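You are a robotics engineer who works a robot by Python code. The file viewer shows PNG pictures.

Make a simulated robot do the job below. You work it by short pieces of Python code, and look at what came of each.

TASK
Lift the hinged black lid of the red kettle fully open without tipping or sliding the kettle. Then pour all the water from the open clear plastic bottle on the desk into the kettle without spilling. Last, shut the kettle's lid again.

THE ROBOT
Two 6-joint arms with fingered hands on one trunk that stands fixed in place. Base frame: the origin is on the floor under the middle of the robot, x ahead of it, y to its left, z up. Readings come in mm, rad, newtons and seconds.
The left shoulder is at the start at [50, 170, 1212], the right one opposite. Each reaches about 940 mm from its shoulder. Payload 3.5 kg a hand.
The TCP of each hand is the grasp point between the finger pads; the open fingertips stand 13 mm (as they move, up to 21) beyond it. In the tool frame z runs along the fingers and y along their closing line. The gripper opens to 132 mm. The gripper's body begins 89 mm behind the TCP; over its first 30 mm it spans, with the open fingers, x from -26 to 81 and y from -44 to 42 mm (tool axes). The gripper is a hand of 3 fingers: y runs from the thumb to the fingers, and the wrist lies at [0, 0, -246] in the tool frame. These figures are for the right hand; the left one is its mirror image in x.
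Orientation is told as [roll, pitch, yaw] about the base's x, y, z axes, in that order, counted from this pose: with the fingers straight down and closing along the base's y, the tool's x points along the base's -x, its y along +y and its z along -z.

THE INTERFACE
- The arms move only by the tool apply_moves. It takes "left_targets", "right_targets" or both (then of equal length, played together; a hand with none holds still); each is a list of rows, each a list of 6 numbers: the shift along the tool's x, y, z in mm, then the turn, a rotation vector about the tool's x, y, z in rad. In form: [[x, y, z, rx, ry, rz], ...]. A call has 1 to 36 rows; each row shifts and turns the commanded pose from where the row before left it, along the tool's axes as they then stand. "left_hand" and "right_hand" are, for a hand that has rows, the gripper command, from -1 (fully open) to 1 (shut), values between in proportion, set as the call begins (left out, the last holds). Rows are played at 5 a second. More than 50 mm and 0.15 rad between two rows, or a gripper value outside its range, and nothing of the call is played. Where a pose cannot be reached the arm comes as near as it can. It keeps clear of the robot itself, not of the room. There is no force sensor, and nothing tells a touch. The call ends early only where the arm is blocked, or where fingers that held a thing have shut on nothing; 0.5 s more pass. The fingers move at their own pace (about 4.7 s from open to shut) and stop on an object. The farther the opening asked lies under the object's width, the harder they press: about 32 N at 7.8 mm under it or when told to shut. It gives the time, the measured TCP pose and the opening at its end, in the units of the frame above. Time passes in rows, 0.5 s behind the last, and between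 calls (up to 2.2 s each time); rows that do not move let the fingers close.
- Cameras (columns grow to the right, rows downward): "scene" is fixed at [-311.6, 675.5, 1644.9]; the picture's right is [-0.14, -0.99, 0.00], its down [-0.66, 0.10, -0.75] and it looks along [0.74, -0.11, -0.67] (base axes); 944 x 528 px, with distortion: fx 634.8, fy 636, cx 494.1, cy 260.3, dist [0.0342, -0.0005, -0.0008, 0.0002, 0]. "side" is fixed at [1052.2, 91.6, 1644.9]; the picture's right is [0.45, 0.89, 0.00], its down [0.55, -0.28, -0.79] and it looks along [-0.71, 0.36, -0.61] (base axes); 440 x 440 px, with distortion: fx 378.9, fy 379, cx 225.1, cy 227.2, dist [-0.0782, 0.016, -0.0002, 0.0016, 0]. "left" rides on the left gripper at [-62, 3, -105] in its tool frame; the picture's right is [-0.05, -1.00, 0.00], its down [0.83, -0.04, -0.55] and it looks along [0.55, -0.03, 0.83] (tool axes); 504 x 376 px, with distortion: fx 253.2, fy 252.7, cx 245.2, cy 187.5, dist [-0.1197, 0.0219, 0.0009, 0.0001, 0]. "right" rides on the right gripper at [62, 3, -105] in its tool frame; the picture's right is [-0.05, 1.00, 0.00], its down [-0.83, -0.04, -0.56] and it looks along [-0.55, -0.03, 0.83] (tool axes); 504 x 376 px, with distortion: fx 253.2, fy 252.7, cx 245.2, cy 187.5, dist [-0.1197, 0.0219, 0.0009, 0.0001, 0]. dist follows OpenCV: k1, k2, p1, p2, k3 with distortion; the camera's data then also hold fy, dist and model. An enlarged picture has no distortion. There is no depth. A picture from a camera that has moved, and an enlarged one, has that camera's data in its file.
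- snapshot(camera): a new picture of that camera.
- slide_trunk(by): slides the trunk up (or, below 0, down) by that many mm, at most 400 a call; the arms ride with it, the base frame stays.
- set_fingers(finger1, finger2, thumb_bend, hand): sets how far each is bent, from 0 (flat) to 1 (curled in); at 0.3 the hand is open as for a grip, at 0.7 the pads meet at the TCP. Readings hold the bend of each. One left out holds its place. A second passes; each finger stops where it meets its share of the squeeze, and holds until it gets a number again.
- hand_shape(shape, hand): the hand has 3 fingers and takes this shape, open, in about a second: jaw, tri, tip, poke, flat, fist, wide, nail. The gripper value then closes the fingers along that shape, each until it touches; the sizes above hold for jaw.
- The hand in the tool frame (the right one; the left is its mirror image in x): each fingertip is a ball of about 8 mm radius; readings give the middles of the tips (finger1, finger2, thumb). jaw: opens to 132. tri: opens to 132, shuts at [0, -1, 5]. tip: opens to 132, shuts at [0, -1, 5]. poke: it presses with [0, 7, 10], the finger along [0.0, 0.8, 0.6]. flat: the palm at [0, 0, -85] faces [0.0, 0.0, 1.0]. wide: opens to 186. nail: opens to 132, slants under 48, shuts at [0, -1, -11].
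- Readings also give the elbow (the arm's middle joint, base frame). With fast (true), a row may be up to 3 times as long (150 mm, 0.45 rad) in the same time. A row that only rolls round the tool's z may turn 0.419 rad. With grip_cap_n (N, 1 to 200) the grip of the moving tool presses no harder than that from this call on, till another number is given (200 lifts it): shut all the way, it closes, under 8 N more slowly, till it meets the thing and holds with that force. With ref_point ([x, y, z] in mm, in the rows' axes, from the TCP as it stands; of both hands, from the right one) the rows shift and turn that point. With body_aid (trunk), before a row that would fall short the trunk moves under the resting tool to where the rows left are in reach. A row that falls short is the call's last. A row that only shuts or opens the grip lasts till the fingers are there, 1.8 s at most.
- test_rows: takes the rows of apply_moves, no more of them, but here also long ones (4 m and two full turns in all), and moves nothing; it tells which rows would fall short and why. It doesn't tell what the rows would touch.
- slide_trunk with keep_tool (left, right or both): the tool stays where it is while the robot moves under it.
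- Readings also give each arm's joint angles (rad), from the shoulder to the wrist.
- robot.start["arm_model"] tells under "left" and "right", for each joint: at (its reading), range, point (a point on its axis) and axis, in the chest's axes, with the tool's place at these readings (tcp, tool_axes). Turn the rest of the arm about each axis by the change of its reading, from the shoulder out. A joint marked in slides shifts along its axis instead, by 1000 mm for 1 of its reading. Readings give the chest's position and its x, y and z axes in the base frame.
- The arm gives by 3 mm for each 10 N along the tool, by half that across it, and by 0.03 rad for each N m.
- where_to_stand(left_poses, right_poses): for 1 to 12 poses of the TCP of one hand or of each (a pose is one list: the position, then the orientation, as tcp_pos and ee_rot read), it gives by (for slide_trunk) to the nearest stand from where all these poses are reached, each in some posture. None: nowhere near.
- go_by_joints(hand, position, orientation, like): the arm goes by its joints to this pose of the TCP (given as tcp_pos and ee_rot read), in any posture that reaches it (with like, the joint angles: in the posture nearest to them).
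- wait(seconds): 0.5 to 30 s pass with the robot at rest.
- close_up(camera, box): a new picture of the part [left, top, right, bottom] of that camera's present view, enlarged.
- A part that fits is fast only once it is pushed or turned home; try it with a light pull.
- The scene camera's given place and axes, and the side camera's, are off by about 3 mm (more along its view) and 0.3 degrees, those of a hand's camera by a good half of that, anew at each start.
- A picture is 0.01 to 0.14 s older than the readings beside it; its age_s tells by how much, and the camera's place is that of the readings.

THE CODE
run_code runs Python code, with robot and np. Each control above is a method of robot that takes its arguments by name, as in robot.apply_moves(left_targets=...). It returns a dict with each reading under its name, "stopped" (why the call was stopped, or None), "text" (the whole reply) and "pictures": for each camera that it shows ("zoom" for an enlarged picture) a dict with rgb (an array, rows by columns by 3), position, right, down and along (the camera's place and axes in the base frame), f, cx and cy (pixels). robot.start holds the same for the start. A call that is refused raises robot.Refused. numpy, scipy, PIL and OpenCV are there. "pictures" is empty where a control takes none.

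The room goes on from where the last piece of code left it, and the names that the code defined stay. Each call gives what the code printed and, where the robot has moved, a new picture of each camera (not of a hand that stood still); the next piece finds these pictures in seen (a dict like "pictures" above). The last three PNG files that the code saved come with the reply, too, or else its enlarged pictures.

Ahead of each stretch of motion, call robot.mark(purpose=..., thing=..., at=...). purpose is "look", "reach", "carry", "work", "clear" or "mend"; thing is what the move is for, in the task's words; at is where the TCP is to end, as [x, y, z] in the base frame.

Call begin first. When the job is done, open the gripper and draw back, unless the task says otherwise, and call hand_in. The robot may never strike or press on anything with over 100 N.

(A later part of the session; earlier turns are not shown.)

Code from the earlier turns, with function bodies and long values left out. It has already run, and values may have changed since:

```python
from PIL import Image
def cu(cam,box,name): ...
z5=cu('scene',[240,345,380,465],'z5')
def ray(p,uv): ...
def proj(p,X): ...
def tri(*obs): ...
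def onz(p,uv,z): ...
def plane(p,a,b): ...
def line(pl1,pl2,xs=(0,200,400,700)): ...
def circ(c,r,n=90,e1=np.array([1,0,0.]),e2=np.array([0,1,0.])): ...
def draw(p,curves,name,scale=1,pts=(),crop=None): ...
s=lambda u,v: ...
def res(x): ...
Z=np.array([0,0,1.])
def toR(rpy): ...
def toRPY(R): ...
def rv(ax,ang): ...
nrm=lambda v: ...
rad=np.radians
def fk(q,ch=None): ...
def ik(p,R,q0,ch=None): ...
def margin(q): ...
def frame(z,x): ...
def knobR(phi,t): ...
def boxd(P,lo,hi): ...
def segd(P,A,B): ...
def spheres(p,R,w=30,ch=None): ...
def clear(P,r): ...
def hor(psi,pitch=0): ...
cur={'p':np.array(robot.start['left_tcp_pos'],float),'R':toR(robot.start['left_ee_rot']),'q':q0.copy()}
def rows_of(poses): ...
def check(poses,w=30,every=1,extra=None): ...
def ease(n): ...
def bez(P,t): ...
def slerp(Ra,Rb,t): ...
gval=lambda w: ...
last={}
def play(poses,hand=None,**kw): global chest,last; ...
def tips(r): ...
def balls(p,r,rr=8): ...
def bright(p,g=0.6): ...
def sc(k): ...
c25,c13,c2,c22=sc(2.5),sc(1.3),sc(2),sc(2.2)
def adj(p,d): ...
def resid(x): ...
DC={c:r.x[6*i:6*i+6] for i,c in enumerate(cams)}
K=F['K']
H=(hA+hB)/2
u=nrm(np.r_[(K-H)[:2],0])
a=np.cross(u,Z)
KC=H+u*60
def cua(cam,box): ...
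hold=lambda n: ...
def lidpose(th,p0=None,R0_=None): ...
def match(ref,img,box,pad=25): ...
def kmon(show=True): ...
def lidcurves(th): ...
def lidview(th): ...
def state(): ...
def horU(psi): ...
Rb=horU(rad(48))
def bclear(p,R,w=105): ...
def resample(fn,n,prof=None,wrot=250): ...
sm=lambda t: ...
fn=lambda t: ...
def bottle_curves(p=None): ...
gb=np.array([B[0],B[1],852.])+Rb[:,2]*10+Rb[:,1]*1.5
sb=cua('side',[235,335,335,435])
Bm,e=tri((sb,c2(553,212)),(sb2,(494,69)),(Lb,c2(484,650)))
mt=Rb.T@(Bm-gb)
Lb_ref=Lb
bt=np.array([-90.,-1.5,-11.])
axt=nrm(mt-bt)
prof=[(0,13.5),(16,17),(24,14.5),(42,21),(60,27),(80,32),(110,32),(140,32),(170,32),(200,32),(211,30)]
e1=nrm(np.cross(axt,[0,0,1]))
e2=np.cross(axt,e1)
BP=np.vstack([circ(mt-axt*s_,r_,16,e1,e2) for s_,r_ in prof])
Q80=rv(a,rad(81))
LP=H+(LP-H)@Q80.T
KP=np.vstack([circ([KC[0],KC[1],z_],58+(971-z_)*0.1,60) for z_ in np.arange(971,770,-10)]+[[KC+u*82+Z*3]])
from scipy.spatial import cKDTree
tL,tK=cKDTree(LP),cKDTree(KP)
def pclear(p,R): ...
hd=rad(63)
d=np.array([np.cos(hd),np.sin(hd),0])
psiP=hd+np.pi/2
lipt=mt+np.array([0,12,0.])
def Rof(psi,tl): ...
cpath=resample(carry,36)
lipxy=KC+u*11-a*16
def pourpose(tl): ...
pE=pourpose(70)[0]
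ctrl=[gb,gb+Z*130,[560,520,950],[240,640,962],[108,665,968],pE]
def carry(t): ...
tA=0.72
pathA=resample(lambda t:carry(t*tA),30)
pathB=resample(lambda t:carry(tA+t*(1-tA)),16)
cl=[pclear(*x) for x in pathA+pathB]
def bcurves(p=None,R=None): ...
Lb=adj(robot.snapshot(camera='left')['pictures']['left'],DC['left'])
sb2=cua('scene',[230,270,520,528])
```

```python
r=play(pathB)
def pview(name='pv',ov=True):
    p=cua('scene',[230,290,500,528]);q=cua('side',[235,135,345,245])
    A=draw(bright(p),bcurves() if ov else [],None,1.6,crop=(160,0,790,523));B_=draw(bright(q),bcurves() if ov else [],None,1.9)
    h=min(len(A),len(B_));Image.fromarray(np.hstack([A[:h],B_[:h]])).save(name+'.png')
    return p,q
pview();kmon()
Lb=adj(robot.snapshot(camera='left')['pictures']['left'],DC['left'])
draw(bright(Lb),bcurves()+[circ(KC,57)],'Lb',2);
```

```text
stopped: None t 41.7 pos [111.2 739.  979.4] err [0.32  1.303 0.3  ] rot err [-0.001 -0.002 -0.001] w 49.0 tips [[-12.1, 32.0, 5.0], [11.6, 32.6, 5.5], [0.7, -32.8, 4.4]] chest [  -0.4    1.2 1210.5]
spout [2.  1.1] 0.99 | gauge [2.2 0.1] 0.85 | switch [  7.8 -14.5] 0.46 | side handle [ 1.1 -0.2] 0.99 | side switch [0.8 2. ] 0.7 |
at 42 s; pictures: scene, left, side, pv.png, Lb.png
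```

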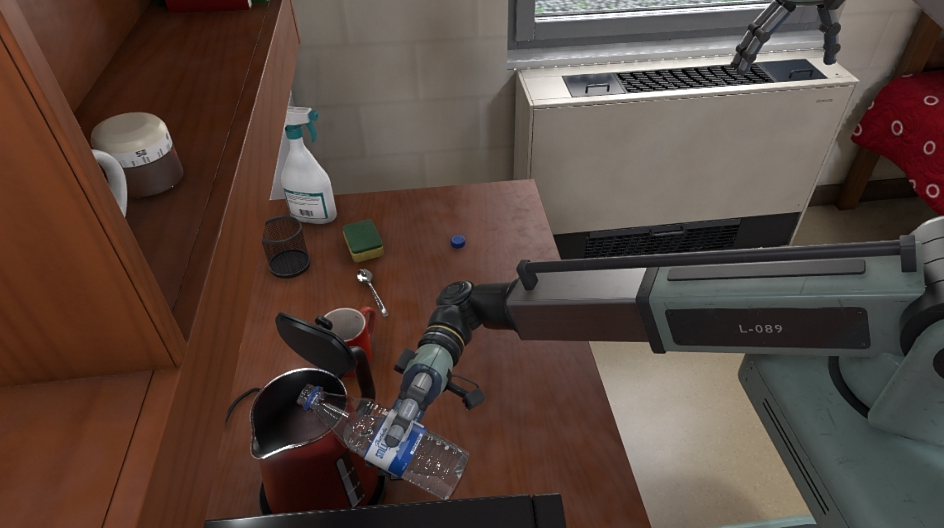

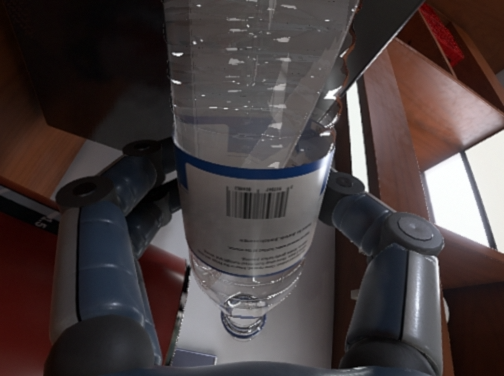

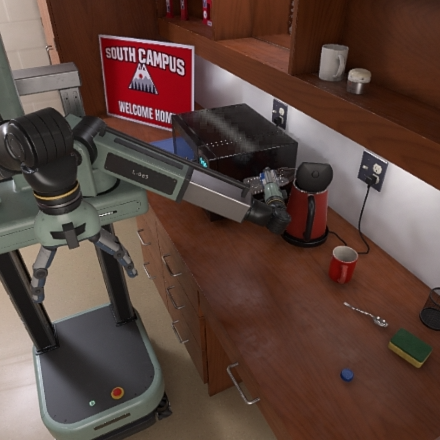

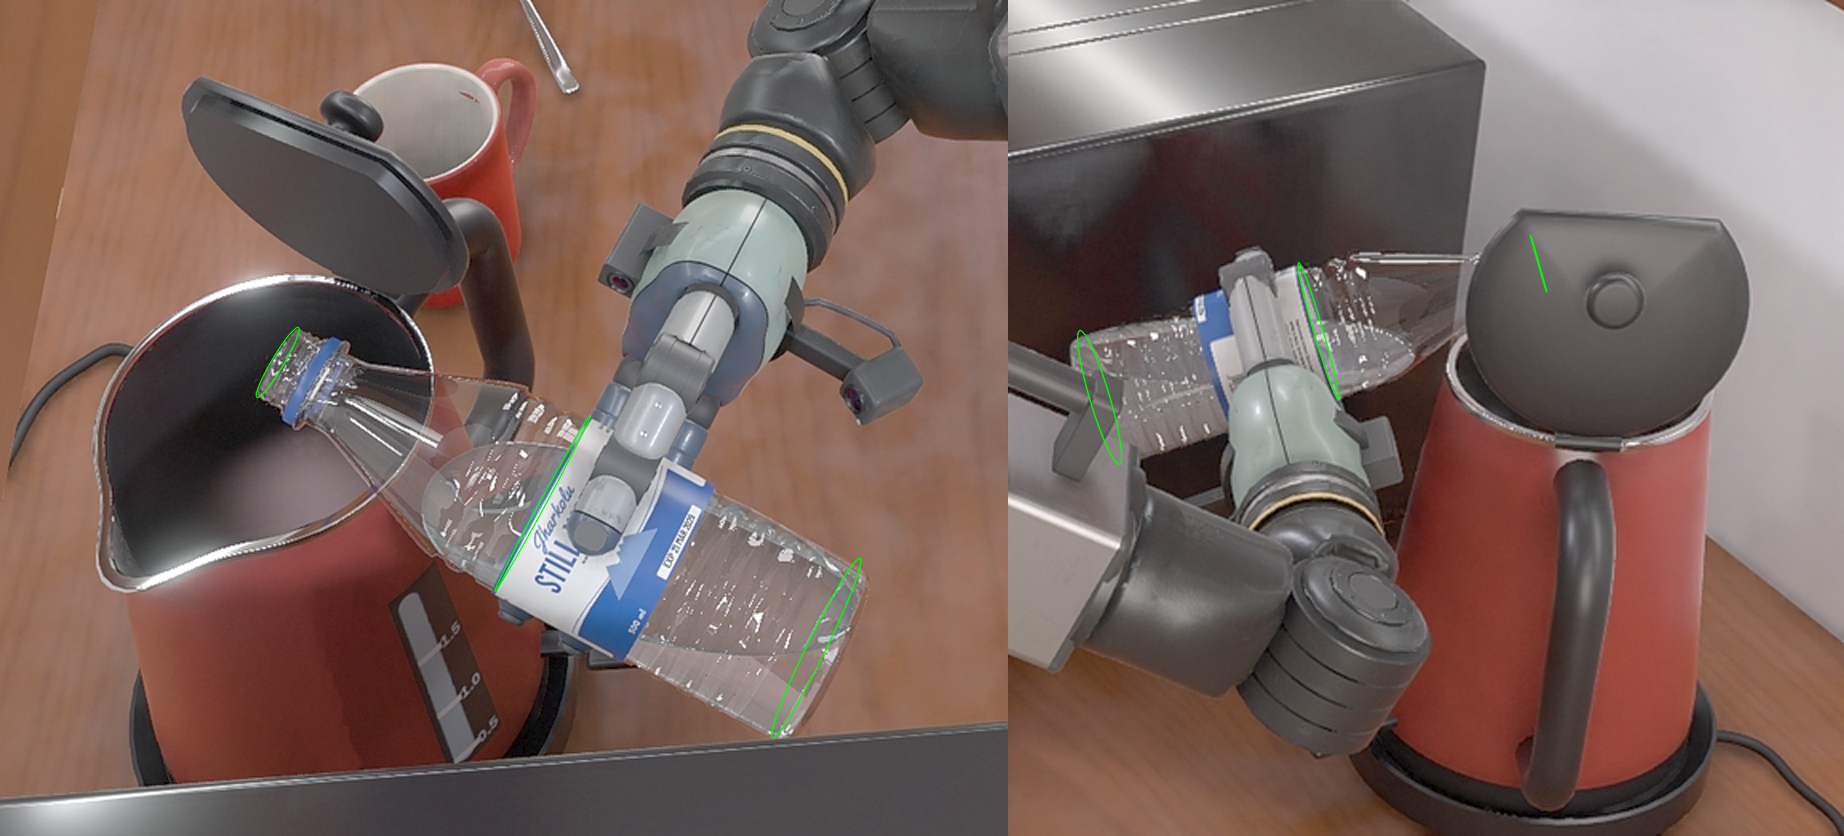

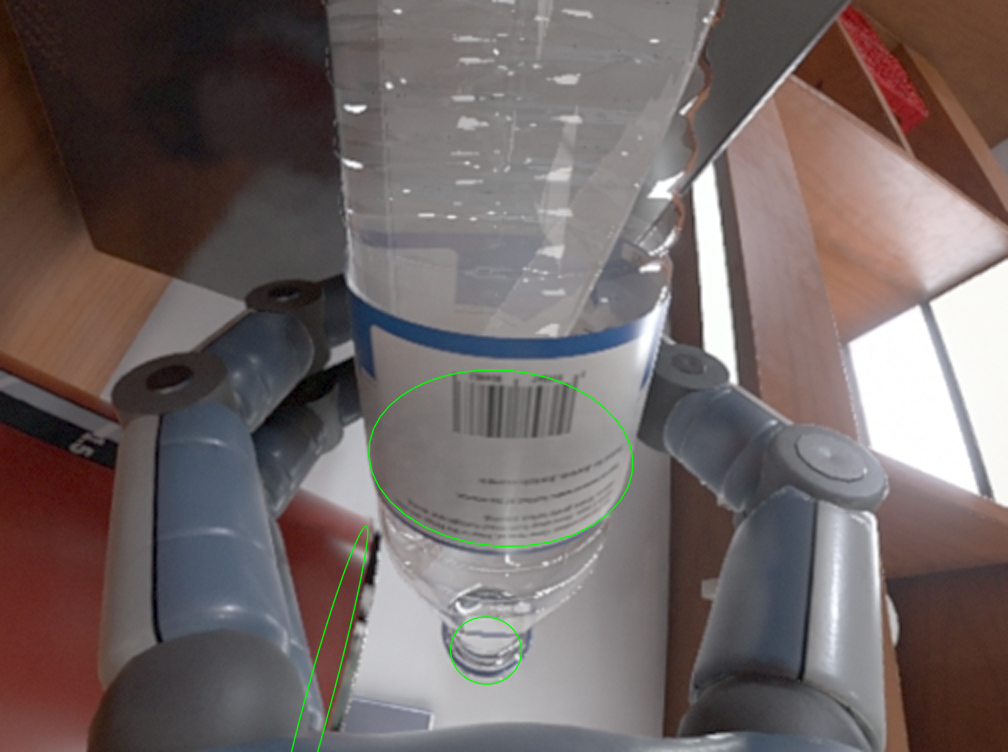

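```python
robot.mark(purpose='work',thing='pour the water from the bottle into the kettle',at=[float(v) for v in pourpose(122)[0]])
tl=[71.5,73.7,76,78.2,80,81.5,82.6]+list(np.arange(83.4,94.1,0.55))
r=play([pourpose(t) for t in tl]);tcur=tl[-1];print(tcur)
pview(ov=False);kmon();
```

```text
stopped: None t 47.5 pos [ 111.2  740.7 1014.2] err [-1.222 -0.024  1.489] rot err [0.001 0.001 0.001] w 49.0 tips [[-12.1, 32.0, 5.0], [11.6, 32.6, 5.5], [0.7, -32.8, 4.4]] chest [  -0.4    1.2 1210.5]
93.84999999999995
spout [2.  1.1] 0.99 | gauge [ 2.3 -0.4] 0.95 | switch [ 1.  -1.3] 0.9 | side handle [ 1.  -0.2] 0.97 | side switch [-0.4  1. ] 0.99 |
at 49 s; pictures: scene, left, side, pv.png
```

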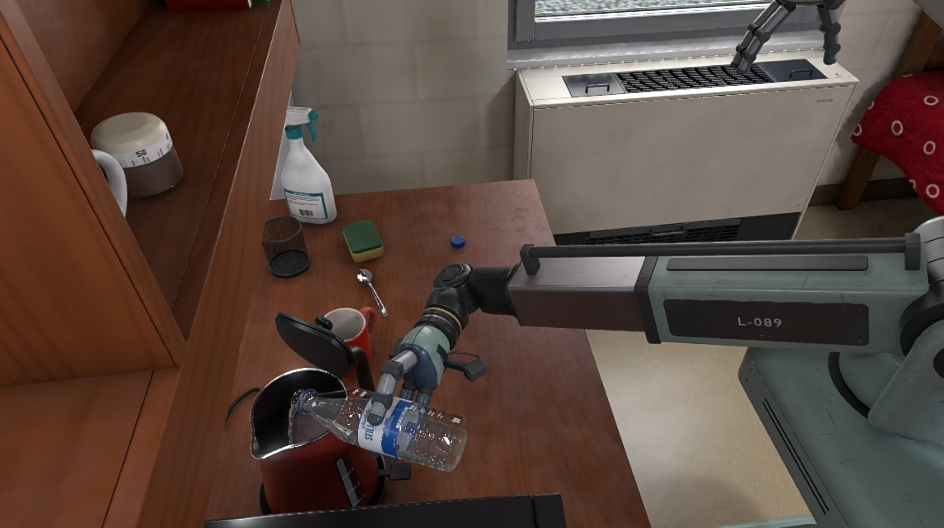

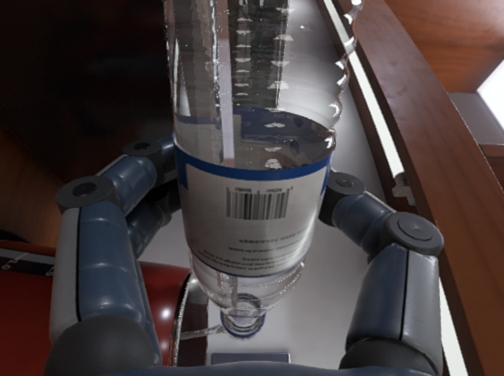

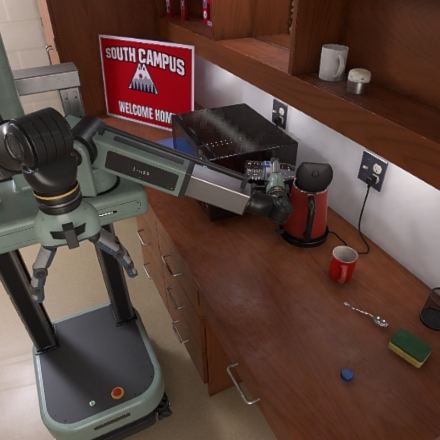

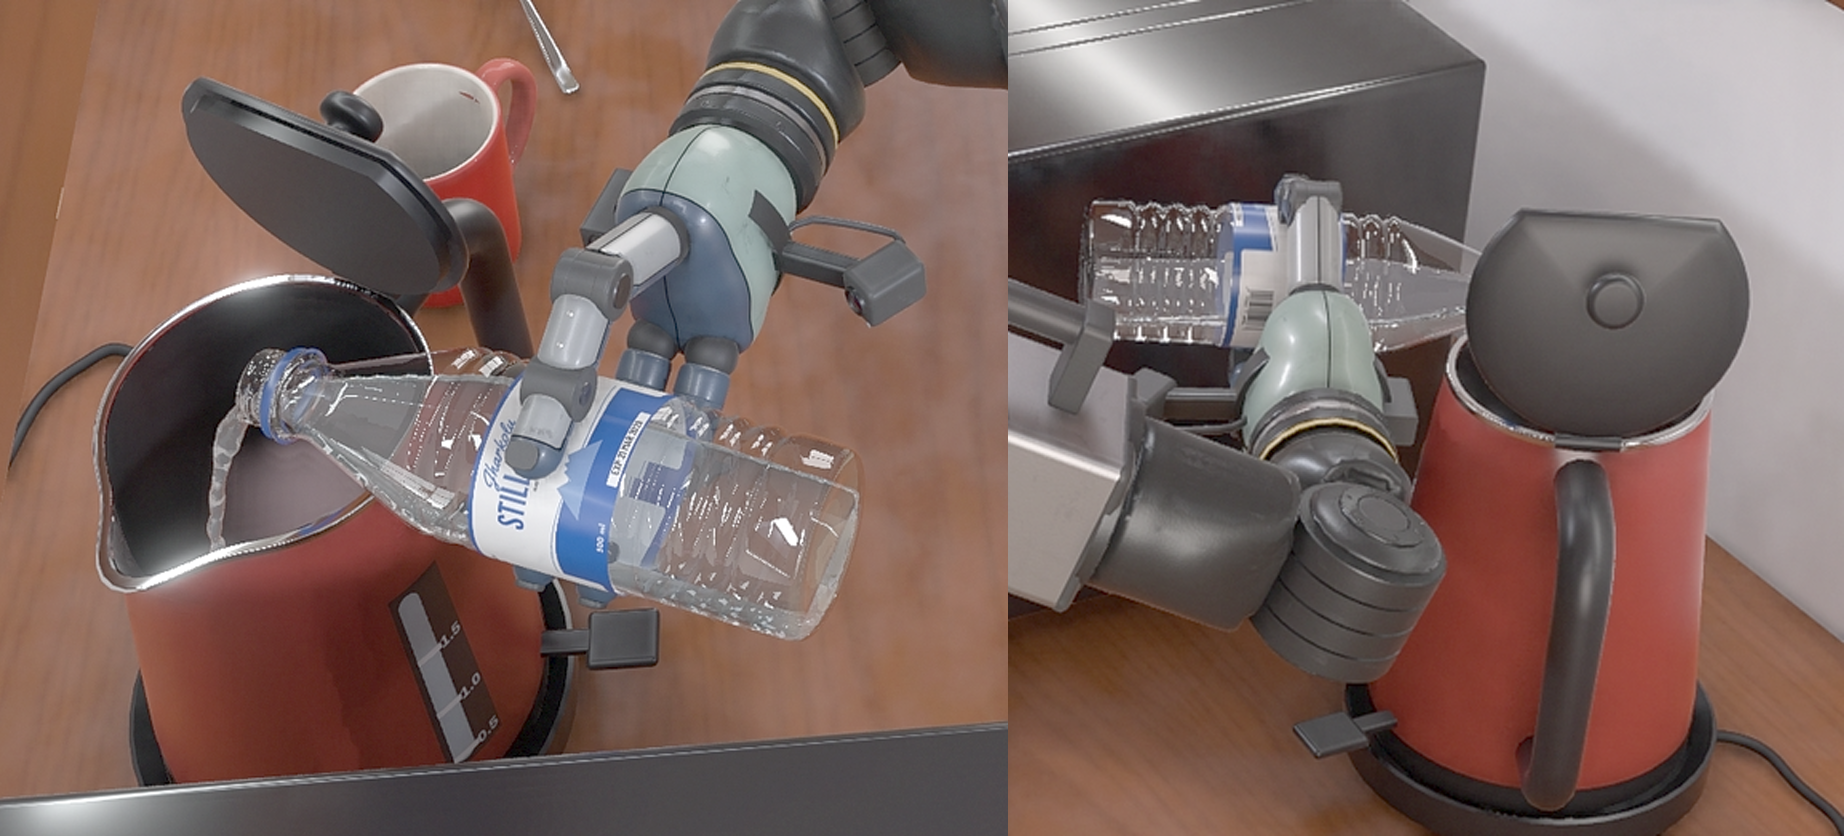

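```python
tl=list(np.arange(94.4,107,0.52))+[107.6,108.5,109.6,110.9,112.4,114,115.6,117.2,118.6,119.5,120]
print(len(tl))
r=play([pourpose(t) for t in tl]);tcur=tl[-1]
pview(ov=False);kmon();
```

```text
36
stopped: None t 58.5 pos [ 121.1  760.8 1058.4] err [-1.313  0.468 -0.084] rot err [ 0.002 -0.001  0.003] w 49.0 tips [[-12.1, 32.0, 5.0], [11.6, 32.6, 5.5], [0.0, -33.9, 3.7]] chest [  -0.4    1.1 1210.5]
spout [2.  1.1] 0.99 | gauge [ 2.3 -0.5] 0.99 | switch [ 1.  -1.4] 0.96 | side handle [ 1.  -0.1] 0.98 | side switch [-0.4  1. ] 0.99 |
at 60 s; pictures: scene, left, side, pv.png
```

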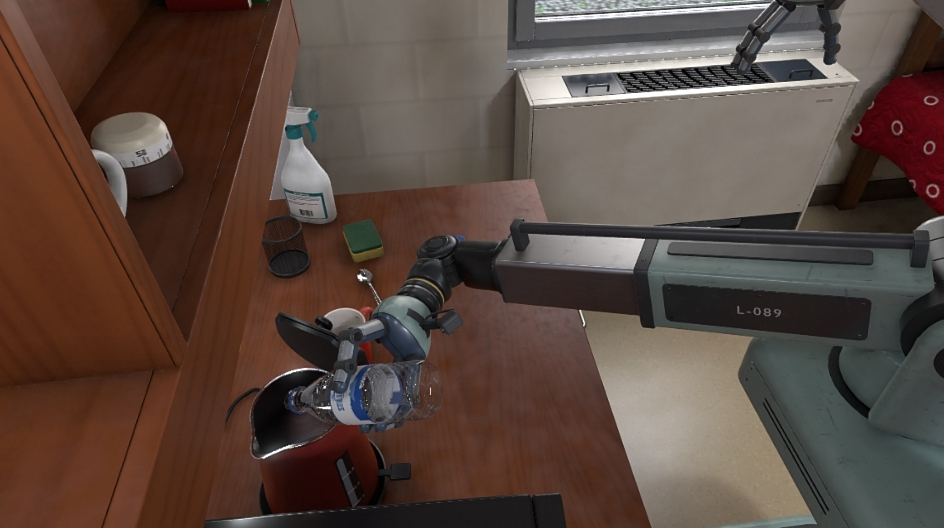

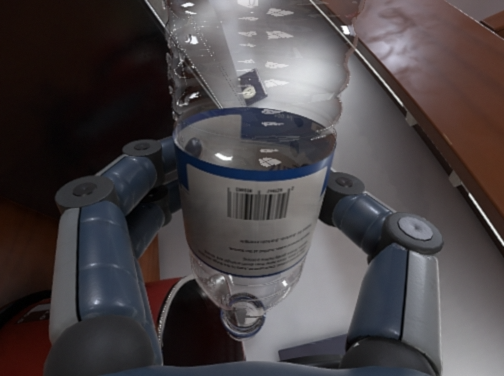

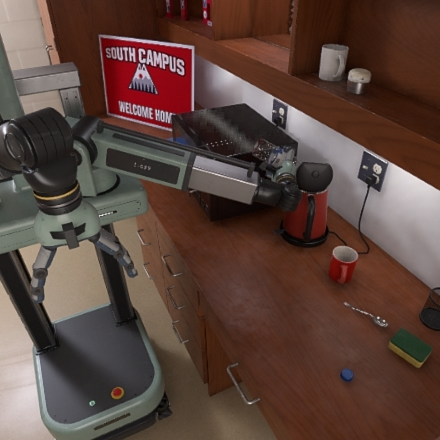

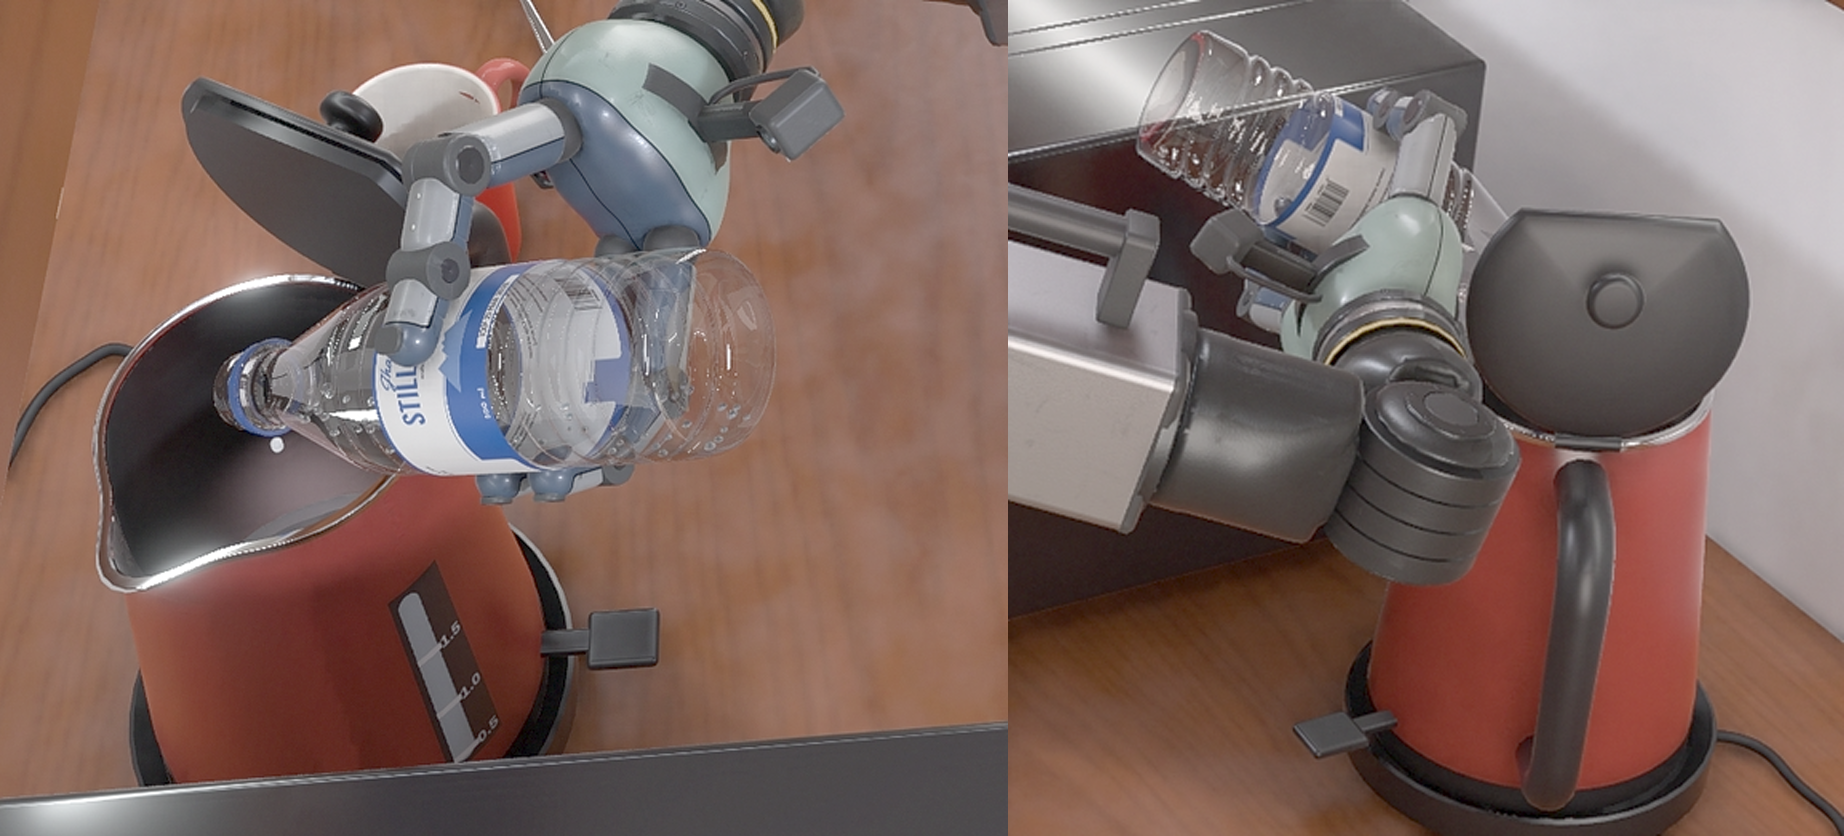

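```python
r=robot.wait(seconds=2)
p=cua('scene',[270,360,400,450]);draw(bright(p),[],'pz',1.4)
p=cua('left',[160,240,330,370]);draw(bright(p),[],'pl',2);
```

```text
at 63 s; pictures: scene, side, pz.png, pl.png
```

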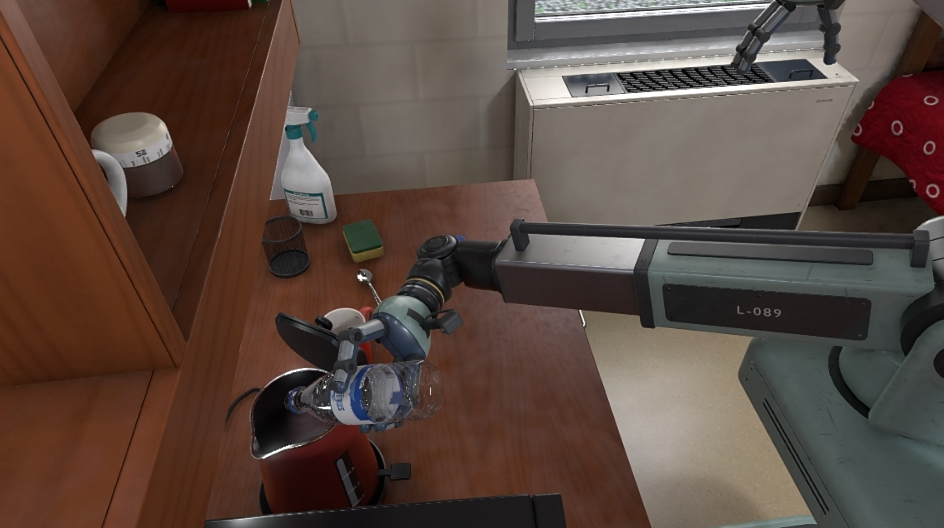

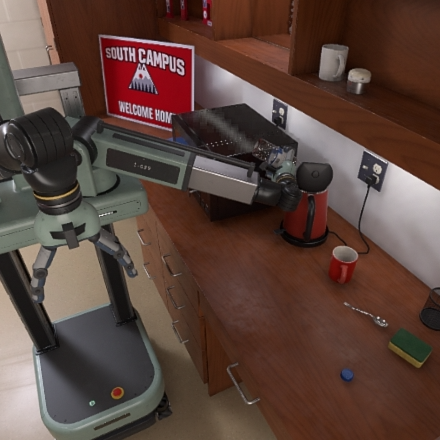

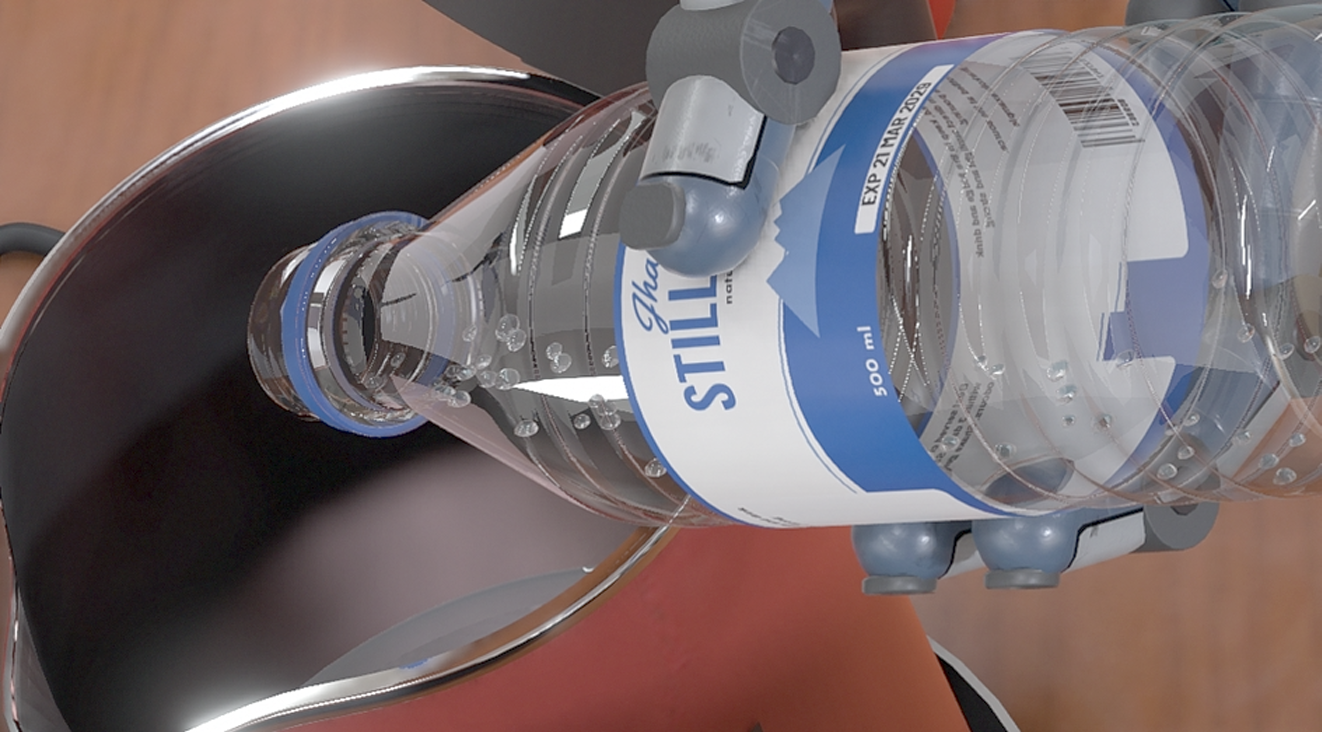

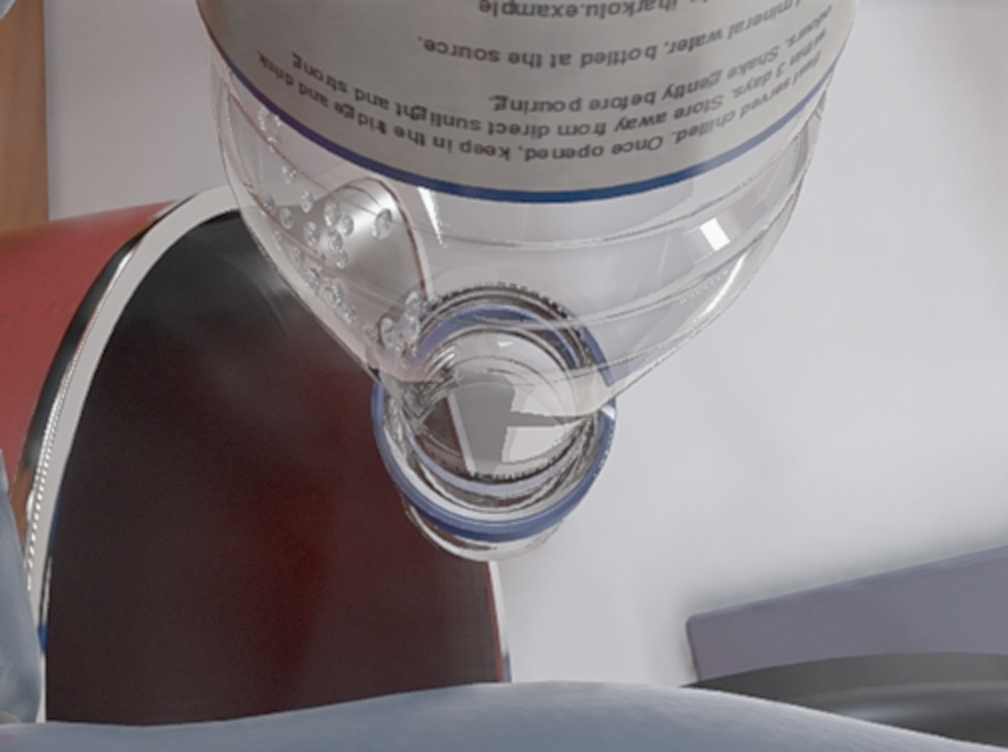

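```python
gp=gb+np.array([2,11,0.])
def back1(t):
    return pourpose(120-50*t/0.4) if t<0.4 else carry(1-(t-0.4)/0.6*(1-tA))
def trap(n,k=0.18):
    x=(np.arange(n)+.5)/n;v=np.minimum(1,np.minimum(x,1-x)/k);v=0.12+0.88*v;return np.cumsum(v)/v.sum()
p1=resample(back1,24,trap(24))
def back2(t):
    p,R=carry(tA*(1-t));return p+(gp+Z*14-gb)*sm(t),R
p2=resample(back2,28)
cl=[pclear(*x) for x in p1+p2];print({k:min(c[k] for c in cl) for k in cl[0]})
rw=np.array(rows_of(p1+p2));print(np.linalg.norm(rw[:,:3],axis=1).max(),np.linalg.norm(rw[:,3:],axis=1).max())
robot.mark(purpose='carry',thing='clear plastic bottle',at=[float(v) for v in gp])
r=play(p1)
if not r['stopped']: r=play(p2)
kmon()
sb=cua('side',[250,335,350,435]);draw(bright(sb),bcurves(),'sb',2)
sb2=cua('scene',[475,128,595,248]);draw(bright(sb2),bcurves(),'sb2',2,crop=(300,0,700,523))
Lb=adj(robot.snapshot(camera='left')['pictures']['left'],DC['left']);draw(bright(Lb),bcurves(),'Lb',2)
print(match(Lb_ref['rgb'],Lb['rgb'],(220,180,295,225)),match(Lb_ref['rgb'],Lb['rgb'],(215,295,270,345)))
```

```text
{'lid': 20, 'ket': 15, 'bmw': 39, 'bdesk': 14, 'tilt': 1}
29.299203081861673 0.11209986979972487
stopped: None t 67.9 pos [212.  651.2 967.3] err [-1.789  1.624  0.846] rot err [-0.005  0.001  0.001] w 49.0 tips [[-12.1, 32.0, 5.0], [11.6, 32.6, 5.5], [0.0, -33.9, 3.7]] chest [  -0.3    0.9 1210.5]
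stopped: None t 74.1 pos [746.2 438.4 865.3] err [ 0.183  0.29  -0.7  ] rot err [-0.003  0.002 -0.001] w 49.0 tips [[-12.1, 32.0, 5.0], [12.1, 31.1, 4.7], [0.0, -33.9, 3.7]] chest [   0.     0.5 1210.5]
spout [2.  1.1] 0.99 | gauge [ 2.3 -0.5] 0.99 | switch [ 1.  -1.4] 0.96 | side handle [ 1.  -0.1] 0.99 | side switch [-0.6  1. ] 0.99 | 
(array([1.087, 1.306], dtype=float32), 0.98) (array([ 0.359, -0.647], dtype=float32), 0.92)
at 74 s; pictures: scene, left, side, sb.png, sb2.png, Lb.png
```

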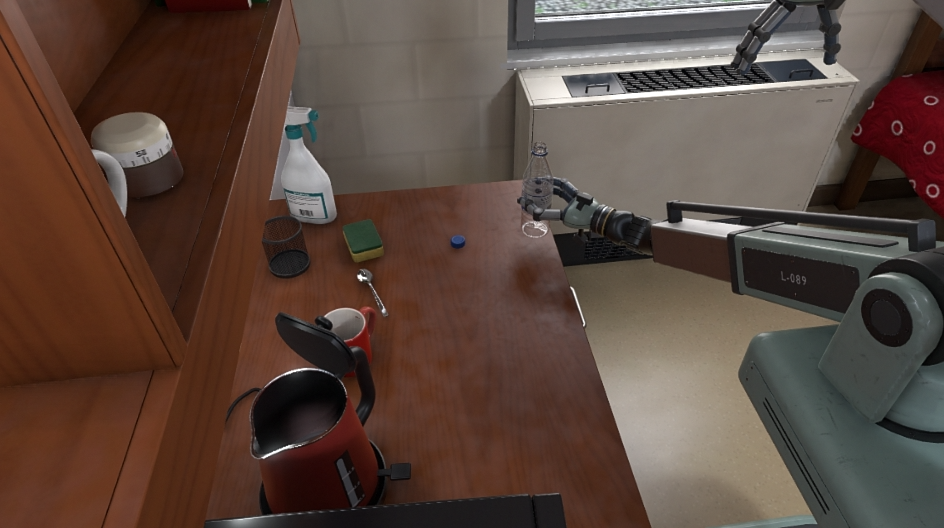

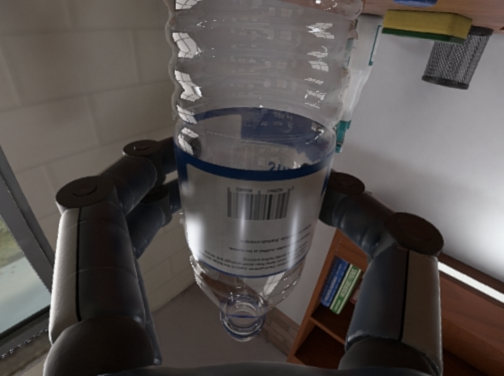

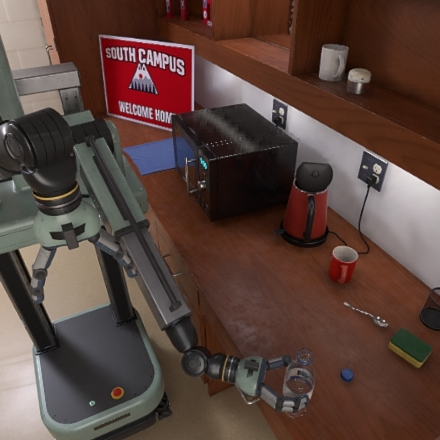

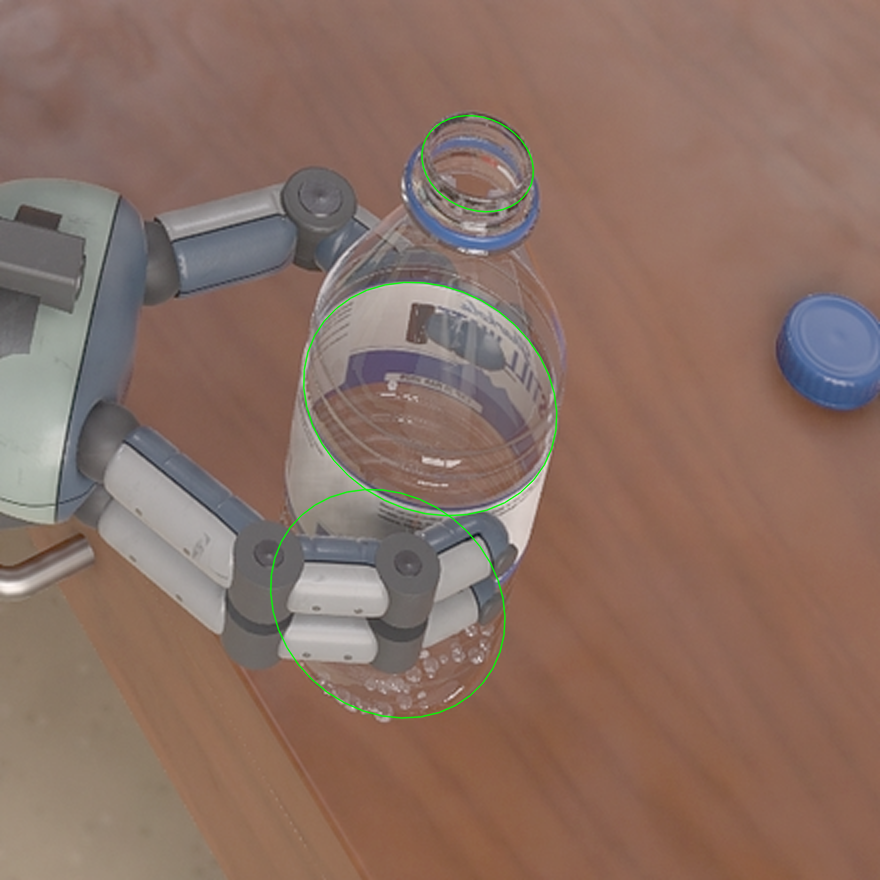

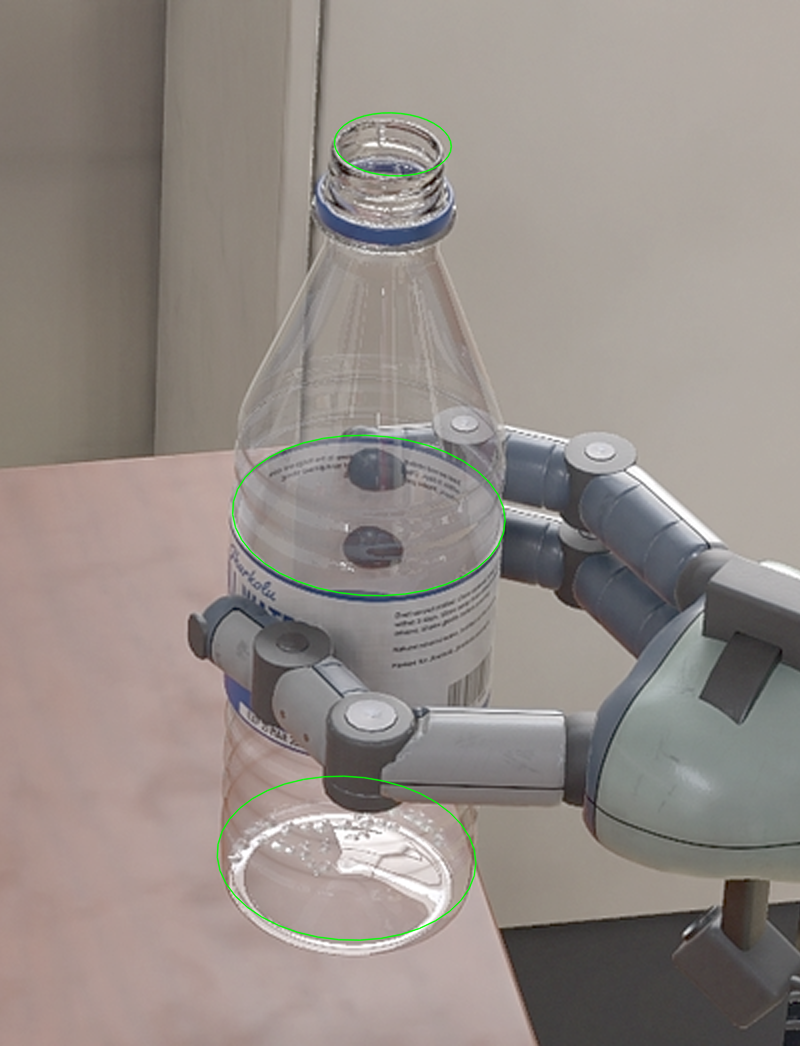

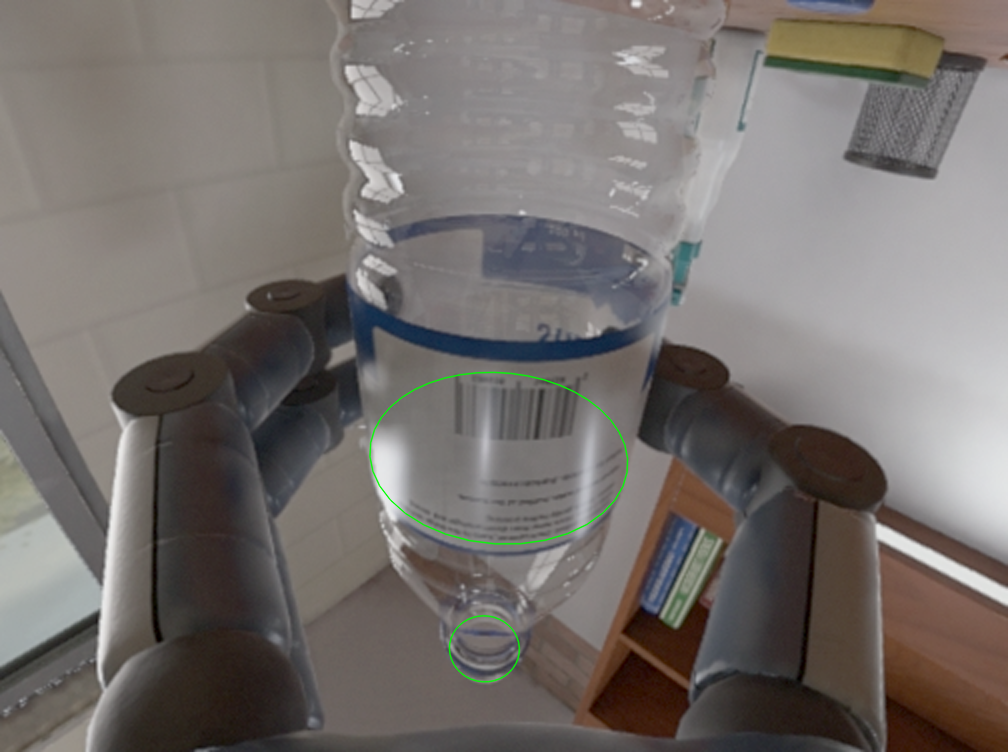

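```python
p0=cur['p'].copy()
r=play([(p0+(gp-Z*0.7-p0)*t,Rb) for t in (0.3,0.6,0.8,0.93,1)])
robot.mark(purpose='clear',thing='clear plastic bottle',at=[float(v) for v in gp-Rb[:,2]*90])
r=play(hold(1),hand=gval(98))
sb=cua('side',[250,335,350,435]);draw(bright(sb),bcurves(),'sb',2)
sb2=cua('scene',[475,128,595,248]);draw(bright(sb2),bcurves(),'sb2',2,crop=(300,0,700,523));
```

```text
stopped: None t 75.4 pos [745.2 439.2 852.2] err [-0.817  1.09   0.9  ] rot err [-0.003  0.002  0.002] w 49.0 tips [[-12.1, 32.0, 5.0], [12.1, 31.1, 4.7], [0.0, -33.9, 3.7]] chest [   0.     0.5 1210.5]
stopped: None t 76.8 pos [745.1 439.4 851.7] err [-0.917  1.29   0.4  ] rot err [-0.003  0.002 -0.   ] w 98.7 tips [[-12.3, 57.2, 6.3], [12.3, 57.5, 5.4], [0.4, -57.5, 3.9]] chest [   0.     0.5 1210.5]
at 77 s; pictures: scene, left, side, sb.png, sb2.png
```

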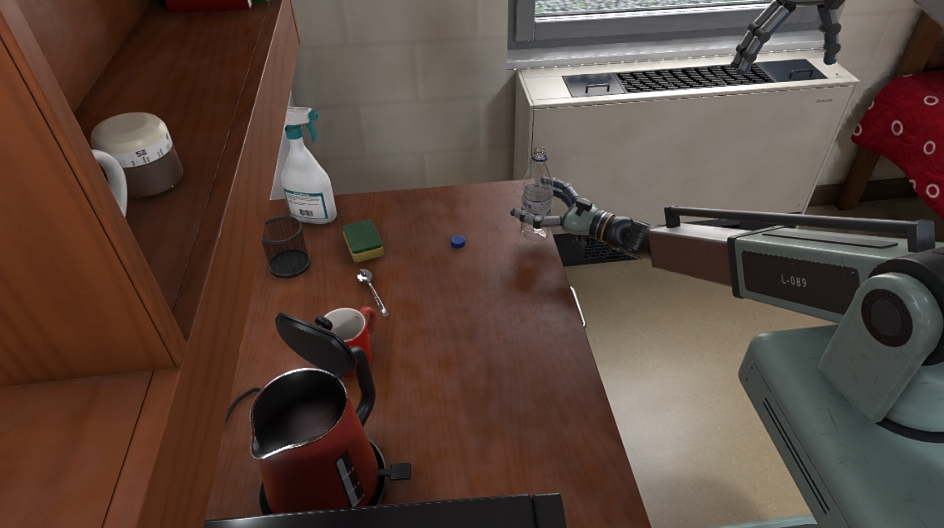

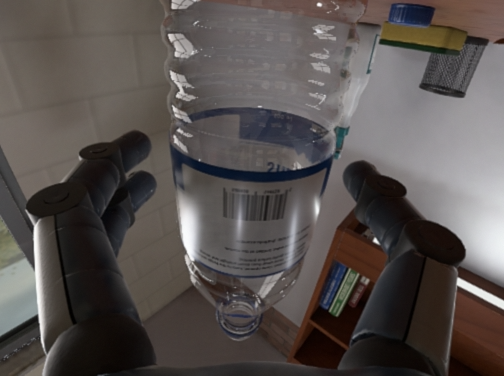

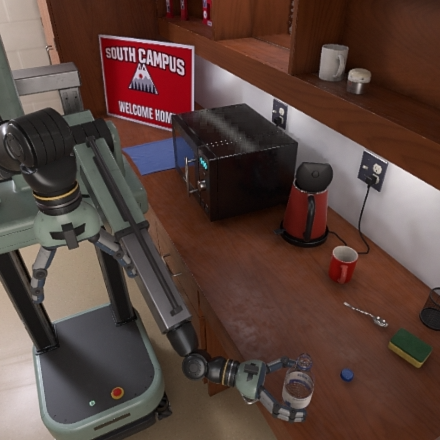

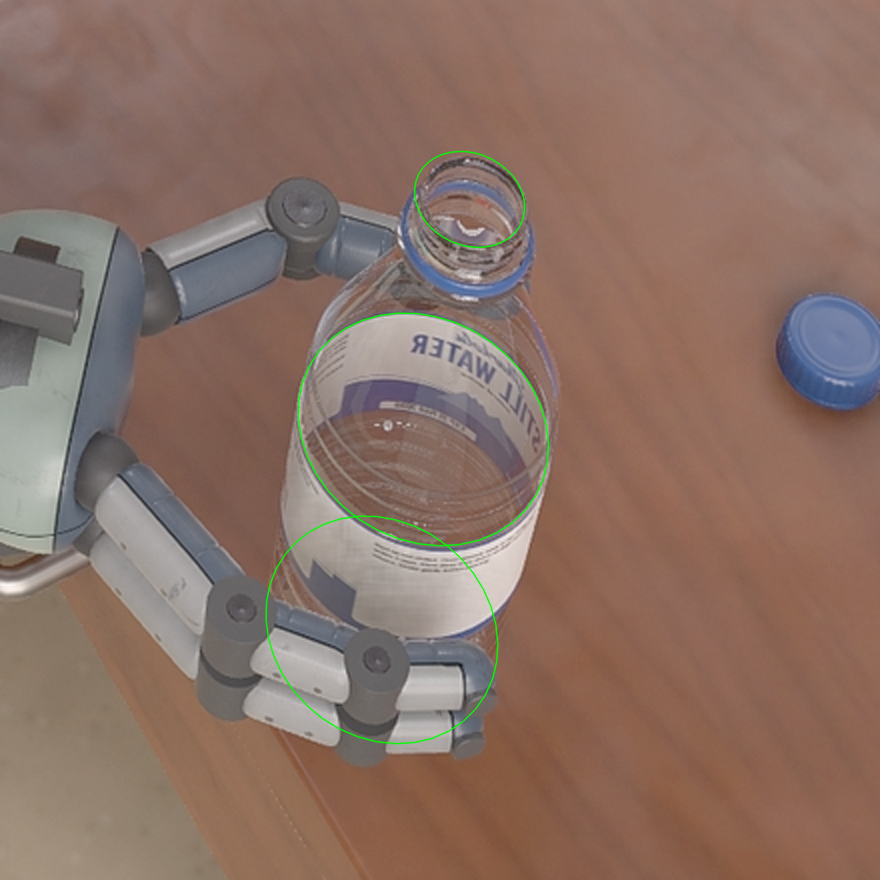

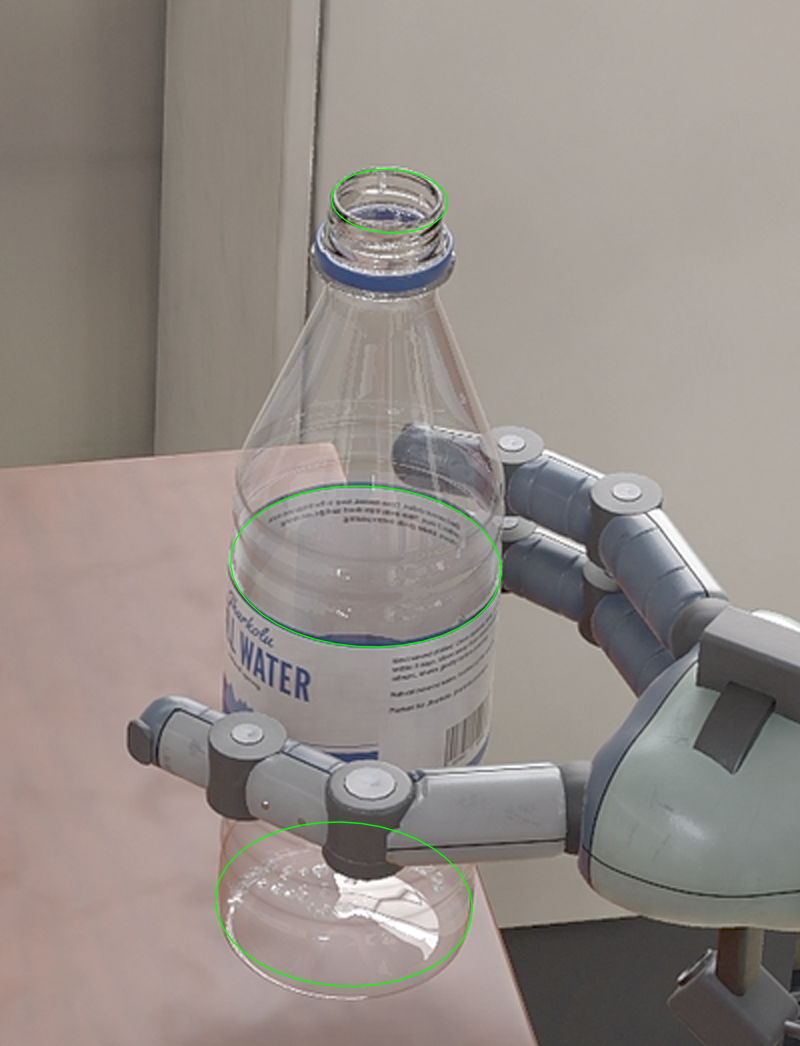

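```python
m1=cua('scene',[265,300,375,390]);m2=cua('side',[290,157,336,203])
draw(bright(m1),[],'m1',1.5);draw(bright(m2),[],'m2',2)
m3=cua('scene',[240,345,380,465]);draw(bright(m3),[],'m3',1)
print(match(z5['rgb'],m3['rgb'],(200,430,300,495)))
```

```text
(array([7.068, 3.994], dtype=float32), 0.99)
at 77 s; pictures: m1.png, m2.png, m3.png
```

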